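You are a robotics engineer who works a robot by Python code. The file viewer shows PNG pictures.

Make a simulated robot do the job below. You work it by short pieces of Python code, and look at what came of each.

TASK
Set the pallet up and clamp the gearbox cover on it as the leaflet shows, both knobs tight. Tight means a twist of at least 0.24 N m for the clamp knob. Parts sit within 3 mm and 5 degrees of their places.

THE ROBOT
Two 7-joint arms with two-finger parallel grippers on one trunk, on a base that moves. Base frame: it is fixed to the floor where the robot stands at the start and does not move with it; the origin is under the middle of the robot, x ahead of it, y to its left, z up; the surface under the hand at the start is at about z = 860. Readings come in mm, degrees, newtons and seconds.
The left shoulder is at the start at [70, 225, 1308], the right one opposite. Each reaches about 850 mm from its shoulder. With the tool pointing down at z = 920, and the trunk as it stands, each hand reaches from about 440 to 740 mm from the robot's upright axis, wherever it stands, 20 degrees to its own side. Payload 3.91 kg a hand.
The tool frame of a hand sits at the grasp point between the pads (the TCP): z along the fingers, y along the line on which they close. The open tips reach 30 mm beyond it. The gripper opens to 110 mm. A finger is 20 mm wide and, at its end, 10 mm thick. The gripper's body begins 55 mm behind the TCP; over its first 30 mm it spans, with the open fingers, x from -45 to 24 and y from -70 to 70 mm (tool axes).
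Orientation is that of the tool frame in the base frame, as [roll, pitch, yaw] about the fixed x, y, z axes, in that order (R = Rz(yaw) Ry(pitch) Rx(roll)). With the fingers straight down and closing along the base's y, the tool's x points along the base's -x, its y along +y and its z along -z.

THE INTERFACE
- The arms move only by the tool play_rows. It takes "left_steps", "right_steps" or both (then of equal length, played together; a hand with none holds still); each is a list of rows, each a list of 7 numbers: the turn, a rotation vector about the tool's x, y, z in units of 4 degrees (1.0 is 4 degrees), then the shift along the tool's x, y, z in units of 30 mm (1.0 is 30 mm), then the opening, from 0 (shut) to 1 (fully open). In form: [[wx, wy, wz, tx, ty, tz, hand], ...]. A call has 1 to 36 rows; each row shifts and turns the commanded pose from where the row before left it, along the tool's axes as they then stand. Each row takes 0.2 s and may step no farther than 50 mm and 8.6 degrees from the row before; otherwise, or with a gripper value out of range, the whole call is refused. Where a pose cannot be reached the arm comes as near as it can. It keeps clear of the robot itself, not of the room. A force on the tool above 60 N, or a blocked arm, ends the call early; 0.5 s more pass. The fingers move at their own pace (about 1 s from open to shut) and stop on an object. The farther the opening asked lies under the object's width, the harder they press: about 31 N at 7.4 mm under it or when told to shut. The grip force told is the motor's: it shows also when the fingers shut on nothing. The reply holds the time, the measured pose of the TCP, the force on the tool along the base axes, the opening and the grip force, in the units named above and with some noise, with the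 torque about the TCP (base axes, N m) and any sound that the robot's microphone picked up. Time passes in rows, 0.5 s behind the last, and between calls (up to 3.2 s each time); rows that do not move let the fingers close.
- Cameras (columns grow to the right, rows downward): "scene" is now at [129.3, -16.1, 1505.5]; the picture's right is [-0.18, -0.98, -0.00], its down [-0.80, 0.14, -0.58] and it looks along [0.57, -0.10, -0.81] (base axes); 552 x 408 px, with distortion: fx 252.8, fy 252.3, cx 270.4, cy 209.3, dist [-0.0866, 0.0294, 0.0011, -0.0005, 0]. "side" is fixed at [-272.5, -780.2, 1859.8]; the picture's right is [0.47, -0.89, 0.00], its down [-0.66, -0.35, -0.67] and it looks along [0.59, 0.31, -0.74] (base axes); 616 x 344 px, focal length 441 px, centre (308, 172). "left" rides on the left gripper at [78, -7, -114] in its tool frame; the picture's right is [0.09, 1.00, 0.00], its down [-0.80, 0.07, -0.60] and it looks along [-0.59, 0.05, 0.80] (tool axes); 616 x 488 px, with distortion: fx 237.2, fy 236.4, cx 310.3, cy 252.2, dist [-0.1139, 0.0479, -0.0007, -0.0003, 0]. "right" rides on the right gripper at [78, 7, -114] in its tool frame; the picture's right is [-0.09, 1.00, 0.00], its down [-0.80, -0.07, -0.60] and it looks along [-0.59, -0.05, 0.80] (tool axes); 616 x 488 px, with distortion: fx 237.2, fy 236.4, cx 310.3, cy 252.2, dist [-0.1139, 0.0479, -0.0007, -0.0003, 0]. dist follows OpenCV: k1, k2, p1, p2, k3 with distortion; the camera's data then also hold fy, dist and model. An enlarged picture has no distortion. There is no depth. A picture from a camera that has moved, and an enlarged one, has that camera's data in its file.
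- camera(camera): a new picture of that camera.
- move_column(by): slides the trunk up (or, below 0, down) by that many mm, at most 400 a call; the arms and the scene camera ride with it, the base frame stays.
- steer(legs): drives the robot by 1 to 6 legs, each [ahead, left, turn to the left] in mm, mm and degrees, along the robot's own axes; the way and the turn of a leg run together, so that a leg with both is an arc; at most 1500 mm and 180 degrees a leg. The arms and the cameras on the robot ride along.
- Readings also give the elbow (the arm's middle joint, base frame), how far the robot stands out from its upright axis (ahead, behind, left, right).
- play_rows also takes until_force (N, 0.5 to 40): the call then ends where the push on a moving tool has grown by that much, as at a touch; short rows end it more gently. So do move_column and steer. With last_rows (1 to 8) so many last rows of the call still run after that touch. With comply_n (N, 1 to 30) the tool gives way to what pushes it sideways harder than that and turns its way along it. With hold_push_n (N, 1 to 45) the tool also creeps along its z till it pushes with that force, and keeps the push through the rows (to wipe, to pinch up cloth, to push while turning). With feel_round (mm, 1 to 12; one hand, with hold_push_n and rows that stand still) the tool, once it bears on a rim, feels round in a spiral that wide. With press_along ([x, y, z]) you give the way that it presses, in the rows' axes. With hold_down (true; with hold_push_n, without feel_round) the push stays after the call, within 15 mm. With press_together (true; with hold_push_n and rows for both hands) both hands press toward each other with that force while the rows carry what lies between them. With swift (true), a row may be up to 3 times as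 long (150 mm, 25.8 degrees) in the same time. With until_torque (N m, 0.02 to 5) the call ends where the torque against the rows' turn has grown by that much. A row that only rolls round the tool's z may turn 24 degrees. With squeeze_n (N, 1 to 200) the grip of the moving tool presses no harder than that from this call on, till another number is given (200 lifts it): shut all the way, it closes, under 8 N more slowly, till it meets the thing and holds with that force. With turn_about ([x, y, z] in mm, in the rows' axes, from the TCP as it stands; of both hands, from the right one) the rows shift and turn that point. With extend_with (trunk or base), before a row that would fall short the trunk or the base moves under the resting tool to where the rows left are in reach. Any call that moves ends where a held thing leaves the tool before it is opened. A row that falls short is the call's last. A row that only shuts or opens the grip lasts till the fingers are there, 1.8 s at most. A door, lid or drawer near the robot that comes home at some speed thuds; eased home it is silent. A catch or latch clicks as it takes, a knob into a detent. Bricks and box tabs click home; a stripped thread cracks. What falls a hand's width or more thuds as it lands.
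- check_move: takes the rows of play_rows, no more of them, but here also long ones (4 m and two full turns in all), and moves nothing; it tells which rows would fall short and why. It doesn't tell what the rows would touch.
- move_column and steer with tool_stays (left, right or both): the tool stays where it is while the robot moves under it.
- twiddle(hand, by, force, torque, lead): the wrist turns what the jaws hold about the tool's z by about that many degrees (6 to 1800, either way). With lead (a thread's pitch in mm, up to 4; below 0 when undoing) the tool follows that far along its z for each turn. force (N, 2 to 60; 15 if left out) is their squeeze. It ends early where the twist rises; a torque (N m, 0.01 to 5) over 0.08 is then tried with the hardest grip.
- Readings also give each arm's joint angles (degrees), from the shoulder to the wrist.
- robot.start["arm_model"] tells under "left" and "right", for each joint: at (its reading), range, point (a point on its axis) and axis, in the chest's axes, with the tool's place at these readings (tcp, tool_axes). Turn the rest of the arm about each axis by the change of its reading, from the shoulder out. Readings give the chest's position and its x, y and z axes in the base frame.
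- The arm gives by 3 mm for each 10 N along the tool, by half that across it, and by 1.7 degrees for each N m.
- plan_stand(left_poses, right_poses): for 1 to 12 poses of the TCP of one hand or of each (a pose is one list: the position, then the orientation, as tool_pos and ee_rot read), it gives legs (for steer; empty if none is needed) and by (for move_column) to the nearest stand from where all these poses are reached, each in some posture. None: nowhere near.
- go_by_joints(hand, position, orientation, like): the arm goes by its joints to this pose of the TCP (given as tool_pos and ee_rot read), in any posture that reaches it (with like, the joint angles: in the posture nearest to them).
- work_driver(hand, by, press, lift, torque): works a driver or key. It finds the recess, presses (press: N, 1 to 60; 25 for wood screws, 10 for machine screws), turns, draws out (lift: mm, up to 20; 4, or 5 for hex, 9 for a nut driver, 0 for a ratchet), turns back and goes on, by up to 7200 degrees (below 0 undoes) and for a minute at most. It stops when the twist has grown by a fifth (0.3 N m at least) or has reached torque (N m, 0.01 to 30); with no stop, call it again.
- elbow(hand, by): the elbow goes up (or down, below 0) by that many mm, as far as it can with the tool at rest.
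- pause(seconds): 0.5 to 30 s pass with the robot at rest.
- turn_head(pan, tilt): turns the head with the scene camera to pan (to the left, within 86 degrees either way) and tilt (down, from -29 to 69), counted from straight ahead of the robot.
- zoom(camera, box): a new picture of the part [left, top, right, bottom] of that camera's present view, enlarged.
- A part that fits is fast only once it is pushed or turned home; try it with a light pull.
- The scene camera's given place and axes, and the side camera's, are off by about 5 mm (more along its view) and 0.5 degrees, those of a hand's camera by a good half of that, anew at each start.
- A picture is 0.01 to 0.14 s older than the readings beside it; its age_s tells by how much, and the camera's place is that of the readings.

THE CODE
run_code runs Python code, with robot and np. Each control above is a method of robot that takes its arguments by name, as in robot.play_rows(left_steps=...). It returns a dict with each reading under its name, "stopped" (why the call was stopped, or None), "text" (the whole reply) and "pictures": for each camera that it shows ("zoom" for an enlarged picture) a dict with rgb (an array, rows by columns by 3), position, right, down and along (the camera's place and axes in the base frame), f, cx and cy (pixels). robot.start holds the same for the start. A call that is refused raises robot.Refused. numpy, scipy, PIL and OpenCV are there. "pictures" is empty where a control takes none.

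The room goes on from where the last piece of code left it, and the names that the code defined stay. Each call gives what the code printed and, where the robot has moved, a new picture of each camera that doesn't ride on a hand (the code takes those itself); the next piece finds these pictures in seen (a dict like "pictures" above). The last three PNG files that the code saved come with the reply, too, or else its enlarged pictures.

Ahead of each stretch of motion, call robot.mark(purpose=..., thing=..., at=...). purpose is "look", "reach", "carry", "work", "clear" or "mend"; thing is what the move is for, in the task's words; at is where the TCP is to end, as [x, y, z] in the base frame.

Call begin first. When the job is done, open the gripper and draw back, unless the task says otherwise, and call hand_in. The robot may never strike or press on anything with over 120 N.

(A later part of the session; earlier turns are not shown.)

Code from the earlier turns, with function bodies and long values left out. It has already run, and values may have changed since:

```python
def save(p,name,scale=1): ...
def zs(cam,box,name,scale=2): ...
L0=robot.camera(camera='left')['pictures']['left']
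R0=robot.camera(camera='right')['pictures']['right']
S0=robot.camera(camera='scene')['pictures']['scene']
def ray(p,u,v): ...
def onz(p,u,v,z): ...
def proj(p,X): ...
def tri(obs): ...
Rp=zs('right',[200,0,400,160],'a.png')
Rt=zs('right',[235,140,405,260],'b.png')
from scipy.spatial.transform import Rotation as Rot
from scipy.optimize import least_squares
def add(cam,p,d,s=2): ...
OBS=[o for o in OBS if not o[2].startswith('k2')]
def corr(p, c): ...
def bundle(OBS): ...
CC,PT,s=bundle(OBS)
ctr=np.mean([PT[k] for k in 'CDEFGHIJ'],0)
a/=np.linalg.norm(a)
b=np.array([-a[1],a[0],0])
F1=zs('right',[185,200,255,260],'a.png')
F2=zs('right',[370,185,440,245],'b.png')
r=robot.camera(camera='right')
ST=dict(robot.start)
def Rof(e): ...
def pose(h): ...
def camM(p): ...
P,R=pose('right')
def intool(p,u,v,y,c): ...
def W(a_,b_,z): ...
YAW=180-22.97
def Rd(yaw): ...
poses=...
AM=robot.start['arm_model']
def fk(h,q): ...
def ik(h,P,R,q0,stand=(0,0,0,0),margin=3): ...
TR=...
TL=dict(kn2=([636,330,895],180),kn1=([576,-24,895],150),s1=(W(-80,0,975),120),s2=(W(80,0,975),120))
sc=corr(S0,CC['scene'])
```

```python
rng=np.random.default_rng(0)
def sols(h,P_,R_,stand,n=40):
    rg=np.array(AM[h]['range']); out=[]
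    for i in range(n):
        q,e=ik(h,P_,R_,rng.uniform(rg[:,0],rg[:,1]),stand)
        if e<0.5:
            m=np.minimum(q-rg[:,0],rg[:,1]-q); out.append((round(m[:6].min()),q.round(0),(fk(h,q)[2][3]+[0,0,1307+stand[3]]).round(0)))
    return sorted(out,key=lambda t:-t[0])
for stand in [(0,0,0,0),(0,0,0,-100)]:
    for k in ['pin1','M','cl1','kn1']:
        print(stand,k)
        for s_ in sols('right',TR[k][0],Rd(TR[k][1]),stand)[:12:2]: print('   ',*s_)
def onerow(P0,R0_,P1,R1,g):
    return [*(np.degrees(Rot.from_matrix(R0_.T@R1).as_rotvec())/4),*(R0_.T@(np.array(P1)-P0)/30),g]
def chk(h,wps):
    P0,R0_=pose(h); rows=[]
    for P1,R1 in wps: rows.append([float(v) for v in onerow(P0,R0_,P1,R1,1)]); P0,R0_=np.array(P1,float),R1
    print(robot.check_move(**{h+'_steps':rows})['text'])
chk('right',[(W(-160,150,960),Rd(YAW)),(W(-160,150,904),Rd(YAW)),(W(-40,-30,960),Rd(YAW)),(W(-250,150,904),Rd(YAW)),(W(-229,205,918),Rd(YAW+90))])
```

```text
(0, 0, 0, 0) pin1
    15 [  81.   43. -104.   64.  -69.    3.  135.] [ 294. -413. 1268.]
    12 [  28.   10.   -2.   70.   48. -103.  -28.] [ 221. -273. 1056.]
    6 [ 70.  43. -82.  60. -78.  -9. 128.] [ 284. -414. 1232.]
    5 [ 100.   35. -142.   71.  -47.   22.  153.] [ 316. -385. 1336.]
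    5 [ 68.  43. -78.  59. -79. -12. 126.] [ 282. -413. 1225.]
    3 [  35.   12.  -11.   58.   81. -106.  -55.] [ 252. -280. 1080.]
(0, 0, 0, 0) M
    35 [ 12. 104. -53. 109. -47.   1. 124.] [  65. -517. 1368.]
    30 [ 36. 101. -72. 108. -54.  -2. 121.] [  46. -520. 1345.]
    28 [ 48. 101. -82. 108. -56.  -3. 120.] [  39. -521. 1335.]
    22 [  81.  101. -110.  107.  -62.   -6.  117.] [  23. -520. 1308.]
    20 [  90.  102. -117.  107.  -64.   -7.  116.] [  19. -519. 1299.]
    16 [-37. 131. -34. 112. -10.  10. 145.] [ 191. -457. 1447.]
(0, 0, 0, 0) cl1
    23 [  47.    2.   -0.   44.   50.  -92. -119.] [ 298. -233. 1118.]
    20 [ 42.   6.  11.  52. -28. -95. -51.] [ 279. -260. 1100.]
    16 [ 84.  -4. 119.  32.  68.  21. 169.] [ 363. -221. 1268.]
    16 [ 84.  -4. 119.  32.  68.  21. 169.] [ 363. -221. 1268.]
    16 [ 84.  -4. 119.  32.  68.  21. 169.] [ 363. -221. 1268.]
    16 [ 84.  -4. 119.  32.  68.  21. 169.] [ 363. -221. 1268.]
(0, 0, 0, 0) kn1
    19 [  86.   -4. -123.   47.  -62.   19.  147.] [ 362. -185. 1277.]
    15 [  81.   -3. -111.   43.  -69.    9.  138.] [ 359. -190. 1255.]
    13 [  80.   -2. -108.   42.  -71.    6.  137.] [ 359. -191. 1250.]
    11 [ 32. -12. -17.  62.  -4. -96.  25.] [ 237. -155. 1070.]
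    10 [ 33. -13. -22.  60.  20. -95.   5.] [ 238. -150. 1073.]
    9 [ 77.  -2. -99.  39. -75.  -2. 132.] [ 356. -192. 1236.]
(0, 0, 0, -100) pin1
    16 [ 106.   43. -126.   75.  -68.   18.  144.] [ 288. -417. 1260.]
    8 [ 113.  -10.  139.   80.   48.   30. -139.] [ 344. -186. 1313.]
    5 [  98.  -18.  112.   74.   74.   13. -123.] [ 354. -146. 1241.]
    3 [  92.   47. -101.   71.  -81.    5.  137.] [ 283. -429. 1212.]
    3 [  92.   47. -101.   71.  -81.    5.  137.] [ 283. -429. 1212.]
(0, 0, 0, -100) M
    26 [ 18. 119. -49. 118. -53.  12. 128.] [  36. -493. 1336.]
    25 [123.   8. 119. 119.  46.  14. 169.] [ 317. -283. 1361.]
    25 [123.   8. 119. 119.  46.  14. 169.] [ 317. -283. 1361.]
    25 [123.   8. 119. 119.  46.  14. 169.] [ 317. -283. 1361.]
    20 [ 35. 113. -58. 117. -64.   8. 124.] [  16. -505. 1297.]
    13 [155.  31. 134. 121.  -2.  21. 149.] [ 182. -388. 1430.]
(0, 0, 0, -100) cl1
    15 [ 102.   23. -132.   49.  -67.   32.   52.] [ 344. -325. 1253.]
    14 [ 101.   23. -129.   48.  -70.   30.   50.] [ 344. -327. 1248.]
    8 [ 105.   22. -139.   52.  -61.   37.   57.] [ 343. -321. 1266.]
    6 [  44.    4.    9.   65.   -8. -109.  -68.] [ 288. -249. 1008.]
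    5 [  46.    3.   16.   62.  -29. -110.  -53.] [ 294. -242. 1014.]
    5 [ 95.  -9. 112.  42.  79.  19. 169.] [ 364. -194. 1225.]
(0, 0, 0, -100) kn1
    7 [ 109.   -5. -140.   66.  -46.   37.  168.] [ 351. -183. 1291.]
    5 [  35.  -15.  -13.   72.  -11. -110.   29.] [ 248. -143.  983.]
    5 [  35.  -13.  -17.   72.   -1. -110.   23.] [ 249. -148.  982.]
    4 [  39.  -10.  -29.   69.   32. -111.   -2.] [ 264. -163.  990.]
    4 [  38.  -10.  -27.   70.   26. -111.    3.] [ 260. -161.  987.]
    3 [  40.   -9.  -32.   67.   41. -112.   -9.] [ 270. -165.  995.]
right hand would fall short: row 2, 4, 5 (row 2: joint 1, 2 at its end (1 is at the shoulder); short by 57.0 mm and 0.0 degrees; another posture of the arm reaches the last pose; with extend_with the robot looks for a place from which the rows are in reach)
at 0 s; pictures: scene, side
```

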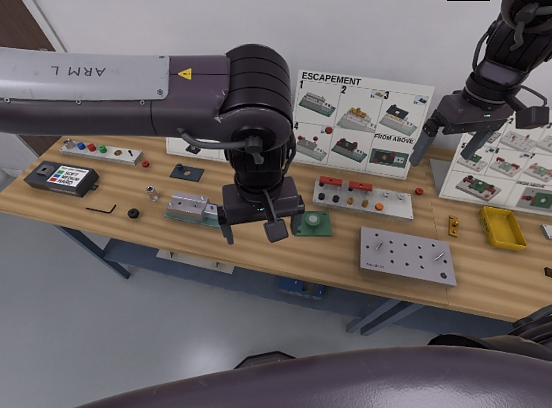

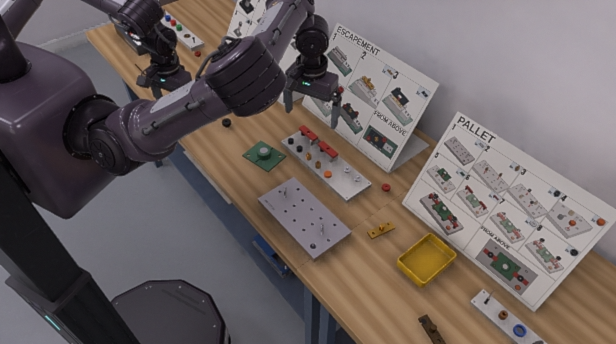

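```python
q0=np.array([85,43,-112,66,-65,8,140.])
TR.update(cl2=(W(-134,205,918),YAW+90),cl2u=(W(-134,205,990),YAW+90),Eu=(W(-40,-30,975),YAW),C=(W(-40,30,910),YAW))
for stand in [(0,0,0,0),(0,0,0,-45),(50,0,0,0)]:
    print(stand)
    for k,(P_,y_) in TR.items():
        q,e=ik('right',P_,Rd(y_),q0,stand); print('  R',k,q.round(0),round(e,1))
```

```text
(0, 0, 0, 0)
  R pin1 [  86.   42. -113.   65.  -65.    8.  138.] 0.0
  R but1 [  84.   28. -112.   56.  -67.    9.  143.] 0.0
  R E [  86.   83. -113.  113.  -65.  -11.  141.] 0.0
  R M [  81.  101. -109.  107.  -62.   -6.  117.] 0.0
  R w2 [  86.   46. -123.   44.  -62.   23.  117.] 0.0
  R cl1 [  93.   18. -144.   45.  -48.   37.   63.] 0.0
  R cl1u [ 102.   20. -143.   52.  -54.   38.   62.] 0.0
  R s1 [  97.   77. -111.  113.  -76.   -4.   59.] 0.0
  R s2 [  89.   98. -102.  105.  -78.   -3.  119.] 0.0
  R cov [  84.   37. -109.   82.  -67.   -2.  159.] 0.0
  R kn1 [  82.   -3. -114.   44.  -68.   12.  141.] 0.0
  R cl2 [  96.   31. -144.   54.  -48.   32.   55.] 0.0
  R cl2u [ 106.   34. -143.   60.  -56.   33.   53.] 0.0
  R Eu [  92.   87. -106.  119.  -77.   -7.  144.] 0.0
  R C [  88.   75. -114.  101.  -65.   -5.  137.] 0.0
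(0, 0, 0, -45)
  R pin1 [  91.   45. -112.   69.  -71.    8.  139.] 0.0
  R but1 [  89.   31. -110.   61.  -72.   10.  145.] 0.0
  R E [  90.   86. -109.  117.  -74.   -8.  143.] 0.0
  R M [  84.  105. -103.  111.  -72.   -5.  118.] 0.0
  R w2 [  92.   49. -121.   48.  -68.   20.  115.] 0.0
  R cl1 [ 100.   20. -144.   51.  -52.   37.   63.] 0.0
  R cl1u [ 107.   21. -142.   54.  -59.   39.   59.] 0.0
  R s1 [ 114.   77. -121.  116.  -81.    2.   61.] 0.0
  R s2 [ 59. 100. -67. 108. -81.   3. 122.] 0.0
  R cov [  89.   39. -107.   87.  -72.    0.  161.] 0.0
  R kn1 [  87.   -0. -111.   50.  -72.   12.  142.] 0.0
  R cl2 [ 103.   33. -144.   58.  -53.   33.   54.] 0.0
  R cl2u [ 111.   35. -142.   61.  -63.   34.   49.] 0.0
  R Eu [ 136.   85. -144.  121.  -81.   -1.  147.] 9.5
  R C [  92.   78. -110.  104.  -73.   -4.  138.] 0.0
(50, 0, 0, 0)
  R pin1 [  86.   52. -112.   81.  -65.    2.  143.] 0.0
  R but1 [  85.   38. -110.   74.  -67.    3.  150.] 0.0
  R E [  83.   92. -113.  121.  -64.  -15.  139.] 0.0
  R M [  76.  110. -109.  113.  -59.   -7.  113.] 0.0
  R w2 [  88.   60. -118.   62.  -63.   13.  119.] 0.0
  R cl1 [  97.   30. -136.   65.  -53.   23.   63.] 0.0
  R cl1u [ 104.   33. -131.   69.  -62.   23.   60.] 0.0
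  R s1 [  93.   86. -107.  123.  -78.   -7.   60.] 0.0
  R s2 [ 85. 108. -99. 113. -77.  -4. 117.] 0.0
  R cov [  84.   43. -109.   95.  -67.   -6.  165.] 0.0
  R kn1 [  82.    6. -109.   64.  -69.    2.  149.] 0.0
  R cl2 [ 100.   43. -137.   70.  -53.   20.   54.] 0.0
  R cl2u [ 107.   47. -131.   74.  -65.   19.   50.] 0.0
  R Eu [  89.   96. -105.  128.  -77.   -9.  143.] 0.0
  R C [  86.   84. -113.  110.  -65.   -9.  137.] 0.0
at 0 s; pictures: none, as the robot has not moved
```

```python
qa=np.array(AM['right']['at']); qb,e=ik('right',W(-160,150,990),Rd(YAW),np.array([95,45,-118,66,-68,8,140.])); print(qb,e)
for t in np.linspace(0,1,11):
    p,r,pts,_=fk('right',qa+(qb-qa)*t); p=p+[5,-3,1307]; d=p-ctr
    print(round(t,1),p,np.array([d@a,d@b]),r[:,2],pts[3]+[5,-3,1307])
sd=corr(seen['side'],CC['side'])
for o in [((sc,435,86),(sd,438.5,85)),((sc,405.5,180),(sd,386,173))]:
    X,e=tri(o); d=X-ctr; print(X,e,d@a,d@b)
```

```text
[  98.14   45.32 -115.58   72.73  -72.82   11.45  140.79] 0.0002765465561576093
0.0 [ 430.4 -414.4 1196.5] [-45.8   60.29] [ 0.01 -0.   -1.  ] [ 138.3 -458.7 1485.1]
0.1 [ 412.56 -472.1  1181.23] [14.29 66.39] [ 0.07  0.08 -0.99] [ 100.21 -485.62 1455.74]
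0.2 [ 396.36 -505.1  1145.94] [50.99 64.35] [ 0.12  0.17 -0.98] [  75.9  -506.06 1415.95]
0.3 [ 389.84 -511.64 1098.45] [59.56 60.9 ] [ 0.14  0.27 -0.95] [  68.07 -519.42 1371.33]
0.4 [ 395.82 -494.22 1048.76] [41.18 59.6 ] [ 0.14  0.36 -0.92] [  77.26 -525.44 1328.09]
0.5 [ 412.36 -459.21 1005.53] [ 2.5  61.17] [ 0.1   0.42 -0.9 ] [ 101.75 -524.12 1292.18]
0.6 [ 435.26 -415.83  973.93] [-46.38  65.33] [ 0.05  0.45 -0.89] [ 137.93 -515.81 1268.51]
0.7 [ 461.01 -374.45  955.6 ] [-94.53  72.88] [-0.01  0.43 -0.9 ] [ 180.75 -501.05 1260.34]
0.8 [ 488.77 -344.71  950.65] [-132.75   86.83] [-0.05  0.35 -0.94] [ 224.5  -480.61 1268.99]
0.9 [ 520.29 -333.65  960.52] [-155.23  111.54] [-0.05  0.2  -0.98] [ 263.52 -455.34 1293.74]
1.0 [ 557.56 -344.27  990.  ] [-160.  150.] [-0. -0. -1.] [ 292.82 -426.11 1332.11]
[ 762.93 -638.49 1119.67] [2.4, 2.4] 30.743195875309382 453.9067611278946
[ 619.36 -576.04  864.8 ] [0.6, 0.6] 29.27902897285884 297.3491944596494
at 0 s; pictures: none, as the robot has not moved
```

```python
def upd(r,show=True,h='right'):
    ST.update({k:v for k,v in r.items() if k not in('pictures',)})
    if show:
        P_,R_=pose(h); d=P_-ctr
        print('stop:',r['stopped'],'| t',r.get('time_s'),'pos',P_,'ab',np.array([d@a,d@b]),'rot',ST[h+'_ee_rot'],'F',ST[h+'_ft_force'],'T',ST[h+'_ft_torque'],'w',ST[h+'_width'],ST[h+'_finger_force'],'q',ST[h+'_joint angles'])
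        ex={k:v for k,v in r.items() if k not in robot.start}
        if ex: print('   ',ex)
    return r
fl=lambda v:[float(x) for x in v]
robot.mark(purpose='reach',thing='locating pin',at=fl(W(-160,150,904)))
r=upd(robot.go_by_joints(hand='right',position=fl(W(-160,150,1020)),orientation=[180,0,YAW],like=[102,45,-118,73,-73,14,141]))
print(r['text'])
Z1=zs('right',[150,20,470,280],'a.png')
P,R=pose('right'); print(R.T@(Z1['position']-P)); print(np.array2string(R.T@camM(Z1),precision=4))
```

```text
stop: None | t 5.2 pos [ 557.  -344.3 1020. ] ab [-159.75  149.5 ] rot [179.9, -0.2, 156.9] F [-0.6, 0.8, -0.2] T [0.01, 0.0, 0.01] w 110.0 0.0 q [105.0, 45.9, -119.6, 76.4, -74.1, 14.4, 143.0]
time_s: 5.2
left_tool_pos: [373.9, -45.1, 1113.5]
left_ee_rot: [179.9, -0.1, -179.9]
left_ft_force: [0.8, 0.2, 0.5]
left_ft_torque: [0.02, -0.03, -0.02]
left_width: 110.2
left_finger_force: 0.1
left_joint angles: [111.9, 7.3, -97.6, 105.7, -79.4, 19.4, -171.3]
left_elbow: [349.8, 241.9, 1417.2]
right_tool_pos: [557.0, -344.3, 1020.0]
right_ee_rot: [179.9, -0.2, 156.9]
right_ft_force: [-0.6, 0.8, -0.2]
right_ft_torque: [0.01, 0.0, 0.01]
right_width: 110.0
right_finger_force: 0.0
right_joint angles: [105.0, 45.9, -119.6, 76.4, -74.1, 14.4, 143.0]
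right_elbow: [286.7, -426.9, 1357.0]
trunk travel left (down, up): [-803.0, 137.0]
robot x, y, heading: [-0.7, 2.3, -0.2]
stands out: [609.0, 265.0, 301.0, 507.0]
chest position: [5.3, -2.4, 1308.0]
chest axes: [[1.0, 0.0, -0.0045], [0.0, 1.0, 0.0016], [0.0045, -0.0016, 1.0]]
head pan, tilt: [-10.2, 54.3]
[  77.55    9.03 -112.21]
[[-0.0894 -0.801  -0.5919]
 [ 0.996  -0.0709 -0.0545]
 [ 0.0017 -0.5944  0.8041]]
at 5 s; pictures: scene, side, a.png
```

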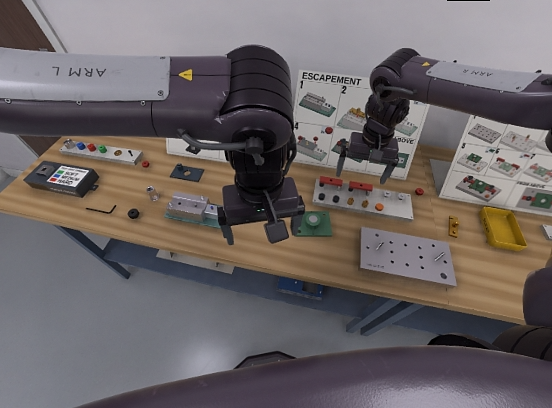

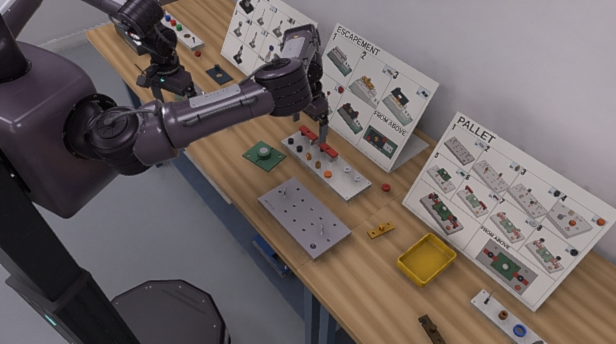

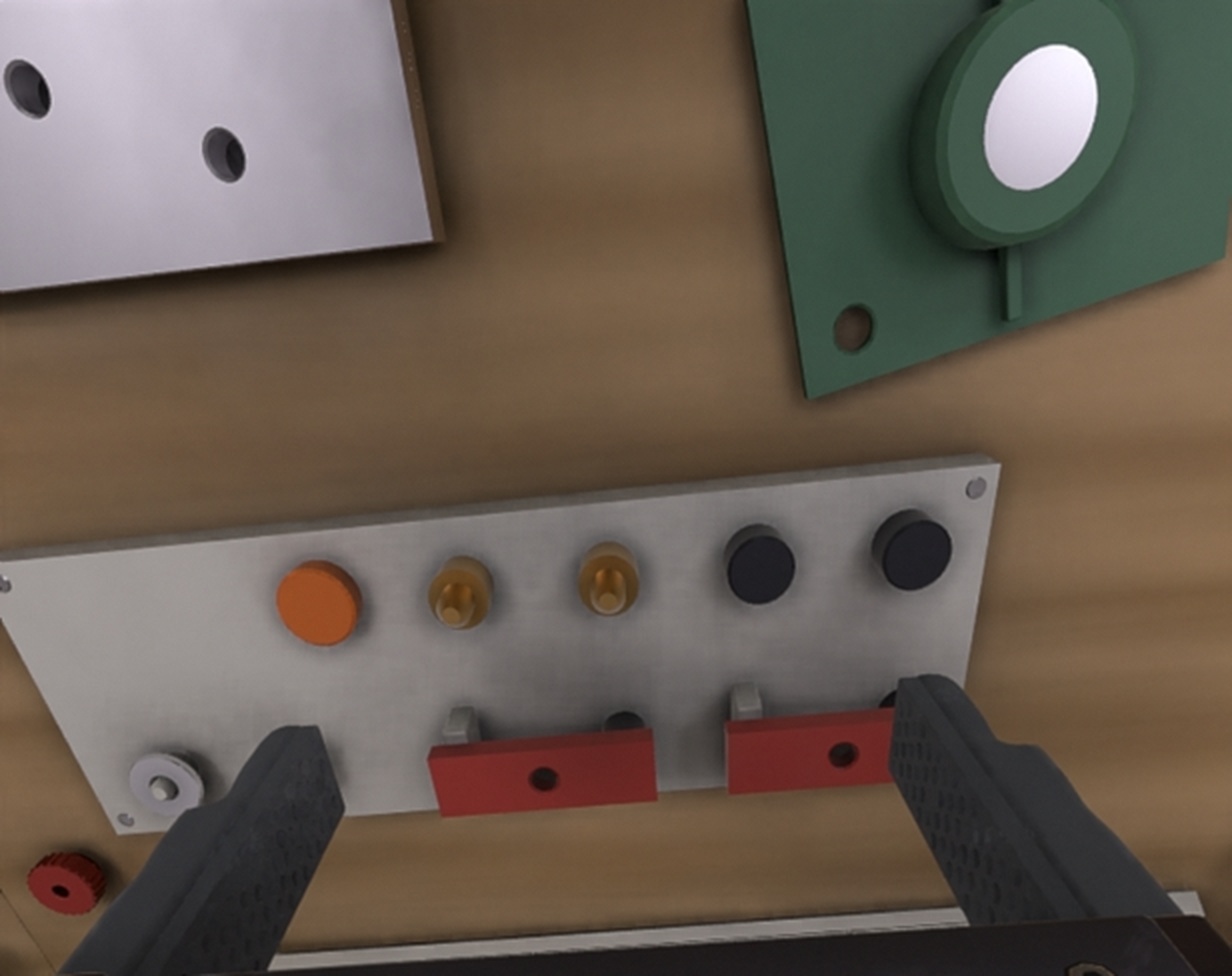

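```python
ZP=877.2
LM={k:W(x,y,ZP) for k,(x,y) in dict(A=(-80,45),B=(-106,0),C=(-40,30),D=(-40,0),E=(-40,-30),F=(0,30),G=(0,-30),H=(40,30),I=(40,0),J=(40,-30),K=(80,45),L=(106,0),M=(95,-43),c1=(-125,65),c2=(125,65),c3=(125,-65),c4=(-125,-65)).items()}
for k in PT:
    if k not in LM: LM[k]=PT[k].copy()
def pnp(p,d,s=2,show=True):
    X=np.array([LM[k] for k in d]); uv=np.array(list(d.values()),float)/s
    so=least_squares(lambda c:(proj(corr(p,c),X)-uv).ravel(),np.zeros(6),loss='soft_l1',f_scale=.5)
    if show: print('corr',so.x,'rms',np.sqrt(np.mean(so.fun**2)), dict(zip(d,so.fun.reshape(-1,2).round(1).tolist())))
    return corr(p,so.x),so.x
z1=dict(C=(28,89),A=(224,154),c1=(433,240),ch2=(855,328),cov=(1040,119),tnl=(976,488),plug=(316,606),pin2=(451,614),pin1=(608,600),but2=(761,570),but1=(917,556),cl2=(543,778),cl1=(844,754),w2=(158,790),tfr=(125,820),red=(60,891))
q1,c1_=pnp(Z1,z1)
print(R.T@(q1['position']-P)); print(np.array2string(R.T@camM(q1),precision=4))
q0_=corr(R0,CC['right']); P0_=np.array(robot.start['right_tool_pos']); R0_=Rof(robot.start['right_ee_rot'])
print(R0_.T@(q0_['position']-P0_)); print(np.array2string(R0_.T@camM(q0_),precision=4))
for i in range(3):
    p=robot.camera(camera='right')['pictures']['right']; print(p['position'],np.array2string(p['along'],precision=4))
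```

```text
corr [ 0.11 -0.03 -0.05  1.1   2.03  0.55] rms 0.40531659311166685 {'C': [0.3, -0.4], 'A': [0.3, -0.0], 'c1': [-0.2, -0.6], 'ch2': [-0.4, 0.0], 'cov': [0.1, -0.4], 'tnl': [-0.3, -0.3], 'plug': [0.4, 0.9], 'pin2': [-0.1, 0.3], 'pin1': [0.1, 0.3], 'but2': [-0.1, -0.2], 'but1': [-0.3, -0.0], 'cl2': [0.3, 0.8], 'cl1': [-0.7, 0.8], 'w2': [0.8, 0.5], 'tfr': [0.0, -0.1], 'red': [-0.3, -0.2]}
[  75.5     9.95 -112.98]
[[-0.089  -0.8022 -0.5904]
 [ 0.996  -0.0701 -0.0549]
 [ 0.0026 -0.593   0.8052]]
[  78.61    8.43 -112.59]
[[-0.0888 -0.7981 -0.596 ]
 [ 0.9961 -0.071  -0.0533]
 [ 0.0002 -0.5984  0.8012]]
[ 489.5 -305.9 1132.5] [ 0.521  -0.28   -0.8063]
[ 489.5 -305.9 1132.5] [ 0.521  -0.28   -0.8063]
[ 489.5 -305.9 1132.5] [ 0.521  -0.28   -0.8063]
at 5 s; pictures: none, as the robot has not moved
```

```python
from scipy.spatial.transform import Slerp
from scipy.ndimage import gaussian_filter1d
GR={'right':1.0,'left':1.0}
CMD={}
def rows_for(h,wps,g=None,v=200,w=40,blend=12,start=None,minrows=2):
    """wps: list of (pos,R or None). smooth path, eased. v mm/s peak, w deg/s peak"""
    P0,R0_=start if start is not None else pose(h)
    Ps=[np.array(P0,float)];Rs=[R0_]
    for p,r in wps: Ps.append(np.array(p,float)); Rs.append(Rs[-1] if r is None else r)
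    T=[0]
    for i in range(1,len(Ps)):
        ang=np.degrees(Rot.from_matrix(Rs[i-1].T@Rs[i]).magnitude())
        T.append(T[-1]+max(np.linalg.norm(Ps[i]-Ps[i-1])/v,ang/w,1e-3))
    T=np.array(T); tt=np.linspace(0,T[-1],600); Pd=np.array([np.interp(tt,T,np.array(Ps)[:,j]) for j in range(3)]).T
    if len(Ps)>2 and blend:
        sg=min(blend/v/(tt[1]),140); pad=599
        E=np.vstack([2*Pd[0]-Pd[pad:0:-1],Pd,2*Pd[-1]-Pd[-2::-1]]); Pd=gaussian_filter1d(E,sg,axis=0)[pad:pad+600]
    sl=Slerp(T,Rot.from_matrix(Rs))
    n=max(minrows,int(np.ceil(T[-1]/0.2+1.2)))
    wt=np.ones(n)
    if n>2: wt[0]=.45; wt[-1]=.35
    ts=np.cumsum(wt)/wt.sum()*T[-1]; ts[-1]=T[-1]
    gg=GR[h] if g is None else g/110
    rows=[];pp,rr=Ps[0],Rs[0]
    for t in ts:
        p=np.array([np.interp(t,tt,Pd[:,j]) for j in range(3)]); r=sl(min(t,T[-1])).as_matrix()
        rows.append(fl(onerow(pp,rr,p,r,gg))); pp,rr=p,r
    return rows
def play(h,rows,show=True,**kw):
    r=robot.play_rows(**{h+'_steps':rows},**kw); GR[h]=rows[-1][6]; upd(r,show,h)
    return r
def go(h,wps,g=None,v=200,w=40,blend=12,hold=0,show=True,start=None,**kw):
    rows=rows_for(h,wps,g,v,w,blend,start); rows+=[[0,0,0,0,0,0,rows[-1][6]]]*hold
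    r=play(h,rows,show,**kw)
    if show: print('   err',pose(h)[0]-wps[-1][0])
    return r
RY=Rd(YAW)
r=go('right',[(W(-160,150,938),RY)],g=34,v=120)
print(r['pictures'].keys())
Z2=zs('right',[215,110,405,260],'a.png')
Z2w=zs('right',[110,20,510,280],'b.png')
P,R=pose('right'); print(R.T@(Z2['position']-P)); print(np.array2string(R.T@camM(Z2),precision=4))
```

```text
stop: None | t 6.5 pos [ 558.2 -343.8  938.1] ab [-160.68  150.41] rot [-179.7, 0.1, 157.1] F [0.6, -0.5, -0.1] T [-0.01, -0.02, -0.02] w 34.1 0.1 q [95.6, 43.1, -121.8, 71.9, -64.4, 11.8, 143.3]
    {"right joints allow a turn about the tool's z of": [30.0, -320.0]}
   err [0.64 0.47 0.1 ]
dict_keys([])
[  76.43    7.1  -112.87]
[[-0.0873 -0.8015 -0.5915]
 [ 0.9962 -0.0704 -0.0517]
 [-0.0002 -0.5938  0.8046]]
at 6 s; pictures: scene, side, a.png, b.png
```

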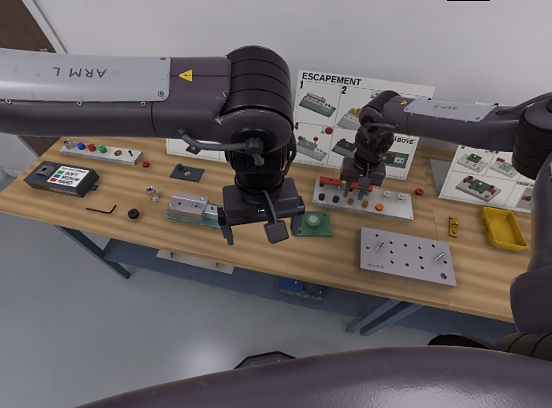

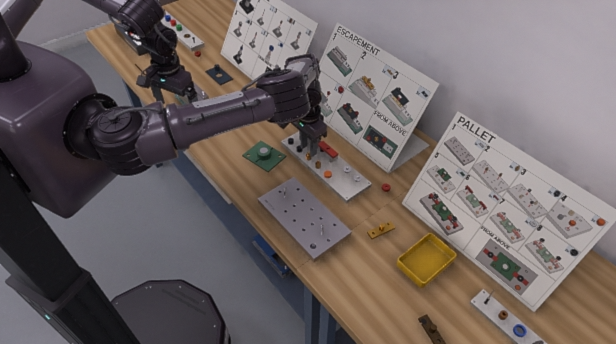

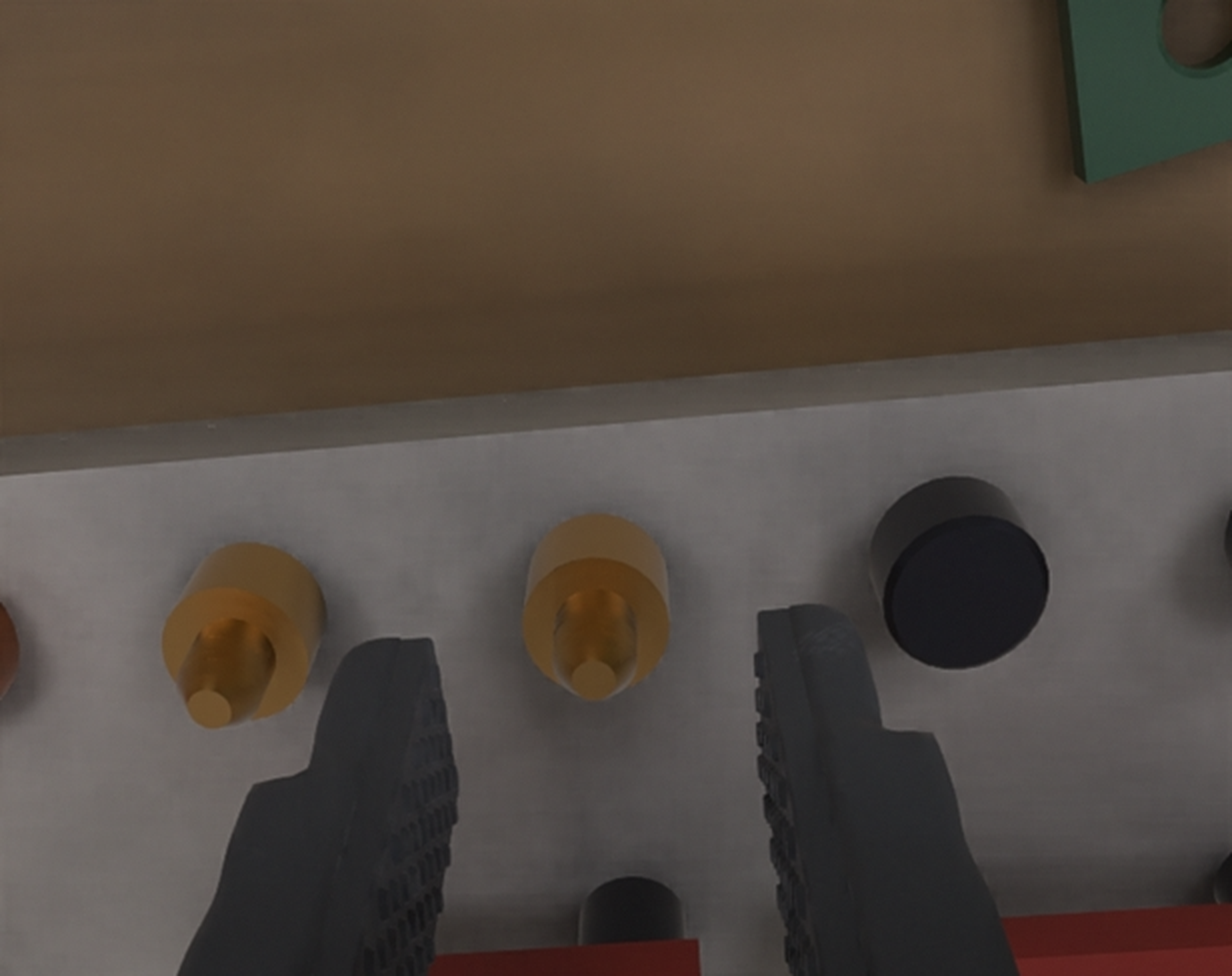

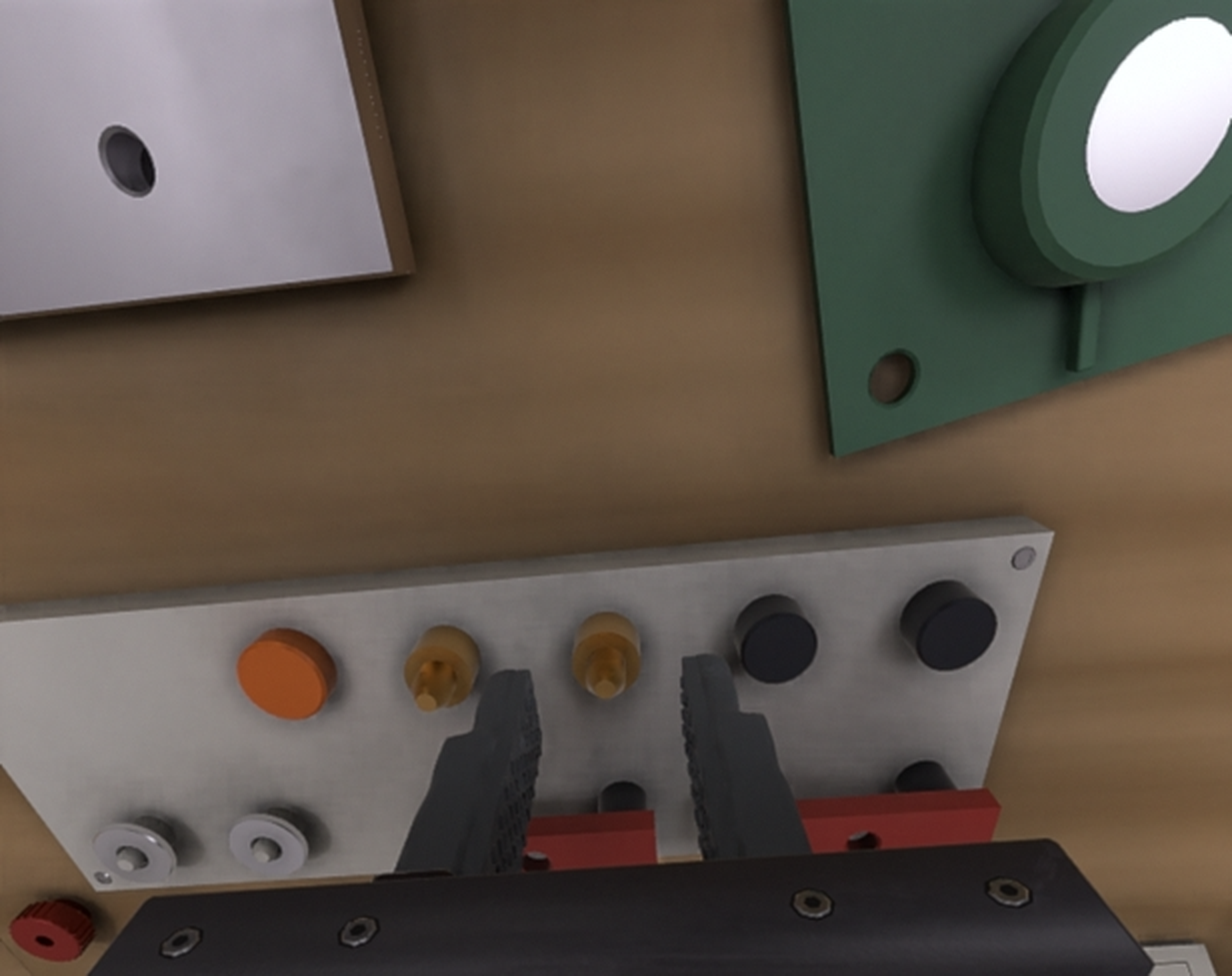

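```python
z2w=dict(A=(127,161),c1=(392,271),ch2=(894,377),tnl=(1023,558),plug=(282,678),pin2=(425,702),pin1=(605,689),but2=(779,648),but1=(955,633),w2=(126,862),w1=(261,853),tfr=(102,878),red=(44,941))
z2=dict(pin2=(209,708),pin1=(593,680),but2=(966,591))
pnp(Z2w,z2w)
add('right',Z1,z1); add('right',Z2w,z2w); add('right',Z2,z2)
CC2,PT2,s=bundle(OBS)
print(np.sqrt(np.mean(s.fun**2)))
for k in CC2: print(k,CC2[k])
for k in ['E','H','pin1','but1','w2','cl1','cov']: print(k,PT2[k],PT2[k]-PT[k])
for p in (Rp,Rt,Z1,Z2w,Z2):
    e=np.array([proj(corr(p,CC2['right']),PT2[o[2]])-o[3:5] for o in OBS if o[1] is p and o[2] in PT2]); print(e.mean(0),e.std(0))
```

```text
corr [ 0.06 -0.13 -0.07  2.44 -0.35 -0.12] rms 0.5055913304939218 {'A': [-0.1, -0.1], 'c1': [-0.0, -0.7], 'ch2': [-0.4, 0.2], 'tnl': [-0.0, -0.2], 'plug': [0.2, 1.8], 'pin2': [0.3, -0.4], 'pin1': [-0.0, -0.4], 'but2': [-0.5, 0.1], 'but1': [0.2, 1.2], 'w2': [0.1, 0.1], 'w1': [0.0, 0.5], 'tfr': [0.3, -0.0], 'red': [-0.2, -0.3]}
1.2344672121379576
scene [ 0.78 -0.01 -0.29 -1.49  1.75 10.17]
side [ 0.01  0.08 -0.76 -2.95 -0.74  2.68]
left [-0.58 -0.25 -0.5   1.92 -0.6  -2.05]
right [-0.96 -0.19 -0.52  6.61  3.05 -3.89]
E [ 350.55 -383.44  883.62] [5.53 1.09 6.41]
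H [ 375.23 -480.18  883.65] [6.08 1.4  6.43]
pin1 [ 561.8  -341.9   906.82] [3.96 2.3  8.15]
but1 [ 596.16 -259.38  890.73] [3.14 1.95 7.03]
w2 [ 550.99 -510.17  896.03] [5.15 2.92 9.23]
cl1 [ 638.67 -299.38  908.14] [3.33 2.78 8.24]
cov [ 516.55 -209.13  890.48] [3.65 1.15 5.98]
[ 0.03 -0.  ] [0.28 0.19]
[ 0.01 -0.07] [0.11 0.39]
[-0.23  0.74] [0.4  0.66]
[ 0.28 -0.34] [0.36 0.56]
[ 0.09 -0.17] [0.12 0.19]
at 6 s; pictures: none, as the robot has not moved
```

```python
FIX=list('ABCDEFGHIJKLM')+['c1','c2','c3','c4']
def bundle2(OBS):
    key=lambda p:tuple(np.round(p['position'],1))
    vs={}
    for o in OBS: vs.setdefault(o[2],set()).add(key(o[1]))
    names=[k for k in vs if len(vs[k])>1 and k not in FIX]
    obs=[o for o in OBS if o[2] in names or o[2] in FIX]
    views=sorted({key(o[1]) for o in obs}); nv=len(views)
    X0=np.array([LM[k] if k in LM else tri([(o[1],o[3],o[4]) for o in obs if o[2]==k])[0] for k in names])
    pics={id(o[1]):o[1] for o in obs}
    grp={i:[o for o in obs if id(o[1])==i] for i in pics}
    def res(x):
        C=x[:6*nv].reshape(nv,6); X=dict(zip(names,x[6*nv:].reshape(-1,3))); X.update({k:LM[k] for k in FIX}); r=[]
        for i,p in pics.items():
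            r.append(((proj(corr(p,C[views.index(key(p))]),np.array([X[o[2]] for o in grp[i]]))-np.array([o[3:5] for o in grp[i]]))/0.35).ravel())
        r.append((C/[.3,.3,.3,3,3,5]).ravel())
        return np.concatenate(r)
    s=least_squares(res,np.r_[np.zeros(6*nv),X0.ravel()],loss='soft_l1')
    print('rms',np.sqrt(np.mean(s.fun**2)))
    return dict(zip(views,s.x[:6*nv].reshape(nv,6))),dict(zip(names,s.x[6*nv:].reshape(-1,3)))
def ab(X): d=np.array(X)-ctr; return np.array([d@a,d@b,X[2]])
VC,X=bundle2(OBS); LM.update(X)
for k in VC: print(k,VC[k])
for k in X: print(k,ab(X[k]))
key=lambda p:tuple(np.round(p['position'],1))
q2=corr(Z2,VC[key(Z2)]); print(R.T@(q2['position']-P)); print(np.array2string(R.T@camM(q2),precision=4))
# camera in tool frame from the pad corners
Mct=np.array([[-0.0882,-0.8008,-0.5923],[0.9961,-0.0705,-0.0529],[0.0006,-0.5947,0.8039]])
def tcam(p,c): 
    q=dict(p); q['position']=np.array([78,7,-114.]); q['right'],q['down'],q['along']=Mct.T; return corr(q,c)
fo=[(F1,730,184,1,-1,110),(F1,857,560,-1,-1,110),(F2,351,224,1,1,110),(F2,303,622,-1,1,110),(Z2,433,638,1,-1,34.1),(Z2,757,611,1,1,34.1)]
def res(x):
    r=[(proj(tcam(p,x[:6]),[sx*x[6],sy*(w_/2+x[7]),30])-[u/2,v/2])/1. for p,u,v,sx,sy,w_ in fo]
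    return np.r_[np.concatenate(r),x[:3]/.1]
s=least_squares(res,[0,0,0,0,0,0,9.6,0]); print(s.x,s.fun); HC=s.x[:6]; print(tcam(Z2,HC)['position'])
def toolpose(q,HC_=None):
    t=tcam(q,HC if HC_ is None else HC_); Rt_=camM(q)@camM(t).T; return q['position']-Rt_@t['position'],Rt_
Pv,Rv=toolpose(q2); print('tcp vis',ab(Pv),'tip',ab(Pv+Rv[:,2]*30),Rot.from_matrix(Rv).as_euler('xyz',degrees=True),'read',ab(P))
Pv,Rv=toolpose(corr(Z1,VC[key(Z1)])); print('tcp vis',ab(Pv),Rot.from_matrix(Rv).as_euler('xyz',degrees=True))
Pv,Rv=toolpose(corr(Rp,VC[key(Rp)])); print('tcp vis',ab(Pv),Rot.from_matrix(Rv).as_euler('xyz',degrees=True),ab(P0_))
```

```text
rms 1.0063248254161898
(np.float64(-272.5), np.float64(-780.2), np.float64(1859.8)) [-0.18 -0.12 -0.11  1.02  3.5  -0.82]
(np.float64(129.3), np.float64(-16.1), np.float64(1505.5)) [ 0.23 -0.06  0.16  0.6   0.03  9.94]
(np.float64(296.1), np.float64(-52.0), np.float64(1226.6)) [-0.16 -0.12  0.01  0.45 -2.89 -1.01]
(np.float64(355.7), np.float64(-408.9), np.float64(1304.2)) [-0.28 -0.01  0.03  1.47  0.17 -0.75]
(np.float64(489.5), np.float64(-305.9), np.float64(1132.5)) [-0.08  0.02 -0.02  0.82  1.29 -0.01]
(np.float64(490.6), np.float64(-306.9), np.float64(1050.8)) [-0.23 -0.03  0.    1.97 -1.15 -0.68]
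s1 [-79.94  -0.12 920.68]
s2 [ 79.98   0.01 920.28]
tnr [ 29.03 136.13 871.41]
tfr [ 28.97 224.2  871.47]
plug [-70.11 149.96 880.08]
pin2 [-115.03  150.02  899.04]
pin1 [-160.06  149.98  899.37]
but2 [-205.26  149.94  883.79]
w2 [ -0.04 204.71 887.39]
w1 [-45.05 204.63 887.59]
cl2 [-133.87  204.85  900.4 ]
cl1 [-229.23  204.9   900.29]
ch2 [-233.22   94.03  861.23]
tnl [-269.09  136.04  871.48]
but1 [-250.23  150.06  883.68]
cov [-265.94   56.55  884.45]
red [ 69.94 254.41 871.2 ]
ch1 [-299.26   18.77  861.38]
kn1 [-461.53   42.12  877.83]
[  77.59    9.17 -112.74]
[[-0.0877 -0.7991 -0.5948]
 [ 0.9962 -0.0702 -0.0525]
 [ 0.0002 -0.5971  0.8022]]
[-0.01  0.02 -0.06  1.72  2.2  -1.72  9.6   0.57] [ 0.81  0.59 -0.67 -0.01  0.16 -0.42 -0.06  0.21 -0.39 -0.66 -0.34 -0.23 -0.12  0.17 -0.63]
[  77.11    8.65 -116.7 ]
tcp vis [-161.21  150.25  934.35] tip [-161.07  150.39  904.35] [-179.73    0.26  157.07] read [-160.68  150.41  938.1 ]
tcp vis [-160.64  150.23 1016.36] [179.95  -0.15 156.8 ]
tcp vis [ -45.47   63.39 1188.53] [179.88   0.25 179.92] [ -46.28   64.76 1192.4 ]
at 6 s; pictures: none, as the robot has not moved
```

```python
CMD['right']=toolpose(q2)
def mv(h,wps,**kw):
    r=go(h,wps,start=CMD[h],**kw)
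    Rl=CMD[h][1]
    for p,r_ in wps:
        if r_ is not None: Rl=r_
    CMD[h]=(np.array(wps[-1][0],float),Rl); return r
def grip(h,g,**kw): return play(h,[[0,0,0,0,0,0,g/110]],**kw)
ZT=871.2
mv('right',[(W(-160,150,ZT+32),RY)],v=60)
grip('right',0)
Z3=zs('right',[235,150,385,270],'a.png')
zs('side',[290,135,335,175],'b.png')
```

```text
stop: None | t 7.6 pos [ 558.4 -343.5  907.2] ab [-161.04  150.47] rot [179.9, -0.2, 157.2] F [0.0, 0.2, 0.4] T [0.02, -0.01, 0.01] w 34.1 0.0 q [91.2, 42.0, -121.5, 68.8, -61.1, 11.6, 142.4]
    {"right joints allow a turn about the tool's z of": [40.0, -320.0]}
   err [0.84 0.77 4.  ]
stop: None | t 8.4 pos [ 557.6 -344.8  906.4] ab [-159.53  150.24] rot [179.8, -0.2, 157.3] F [0.9, -0.8, -0.4] T [-0.03, -0.02, 0.01] w 16.4 31.4 q [91.2, 42.1, -121.5, 68.8, -61.1, 11.6, 142.3]
    {'left_mean force': [-0.11, -0.07, 0.03], 'right_mean force': [0.1, 0.09, 0.35], "right joints allow a turn about the tool's z of": [40.0, -320.0]}
at 8 s; pictures: scene, side, a.png, b.png
```

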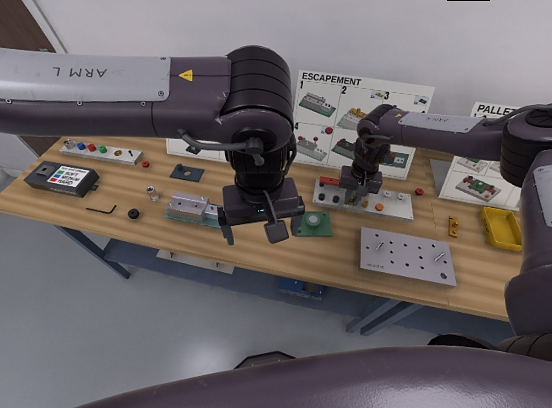

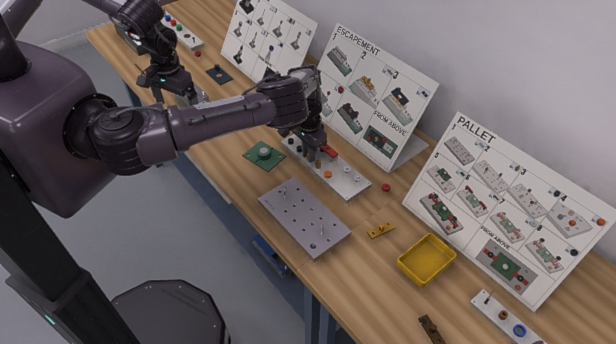

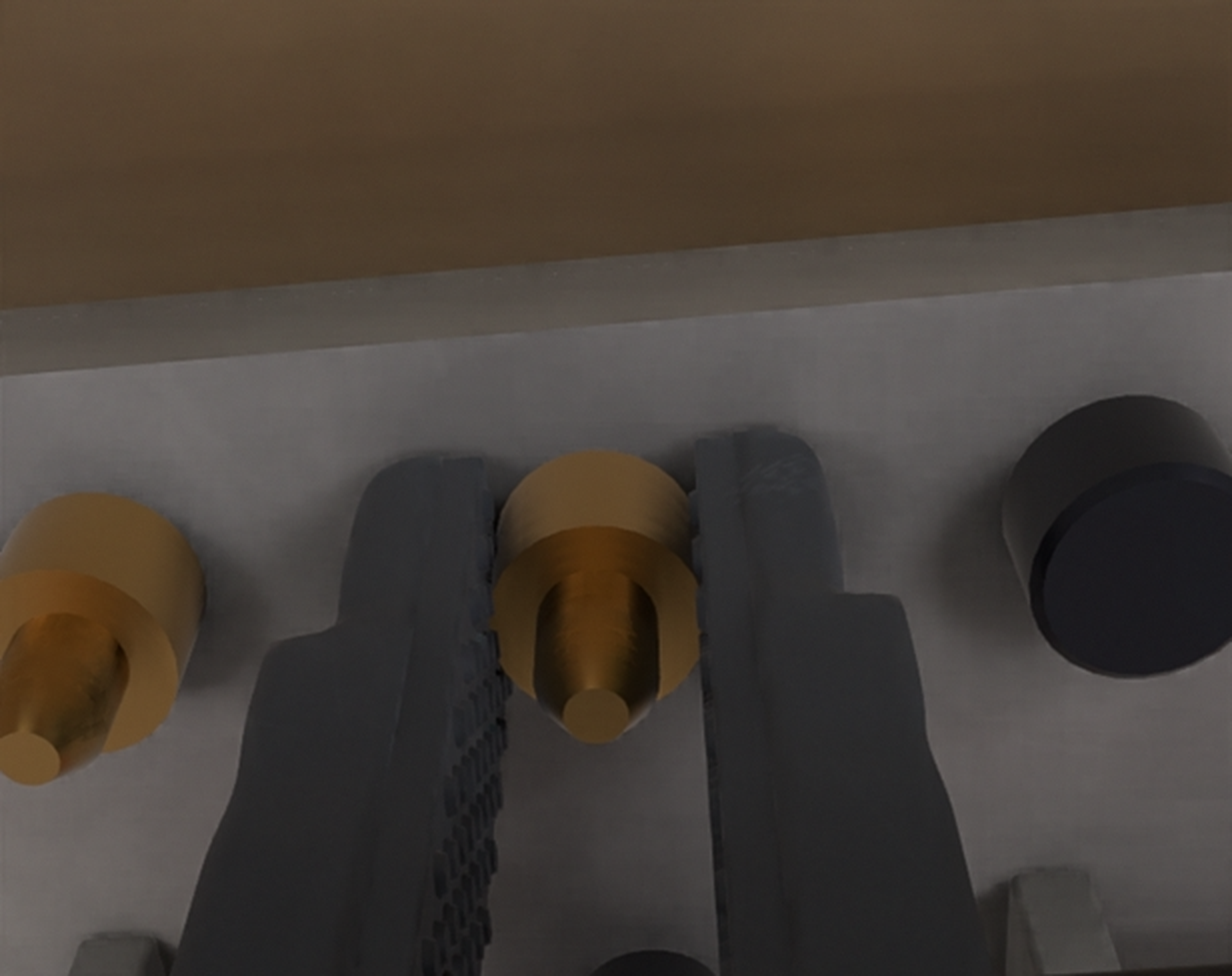

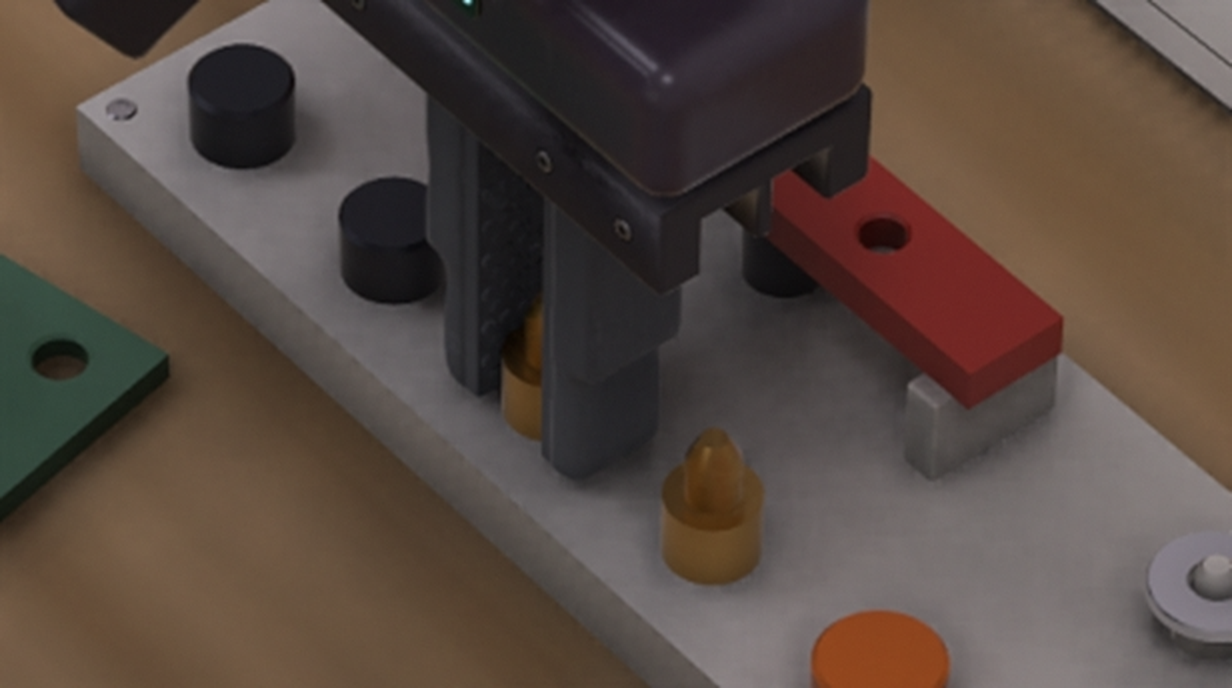

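```python
robot.mark(purpose='carry',thing='locating pin',at=fl(W(-40,-30,913)))
mv('right',[(W(-160,150,975),RY),(W(-40,-30,982),RY),(W(-40,-30,930),RY)],v=170,blend=14)
Z4=zs('right',[235,150,385,270],'a.png')
Z4w=zs('right',[70,60,450,290],'b.png')
Z4s=zs('scene',[360,225,410,265],'c.png')
```

```text
stop: None | t 11.4 pos [ 342.9 -387.3  933.7] ab [-36.61 -30.84] rot [179.8, -0.2, 157.3] F [0.1, 0.7, -1.4] T [0.01, 0.01, 0.01] w 16.4 31.0 q [101.9, 85.3, -125.2, 116.6, -68.4, -9.2, 142.0]
    {"right joints allow a turn about the tool's z of": [30.0, -310.0]}
   err [-2.1 -2.8  3.7]
at 11 s; pictures: scene, side, a.png, b.png, c.png
```

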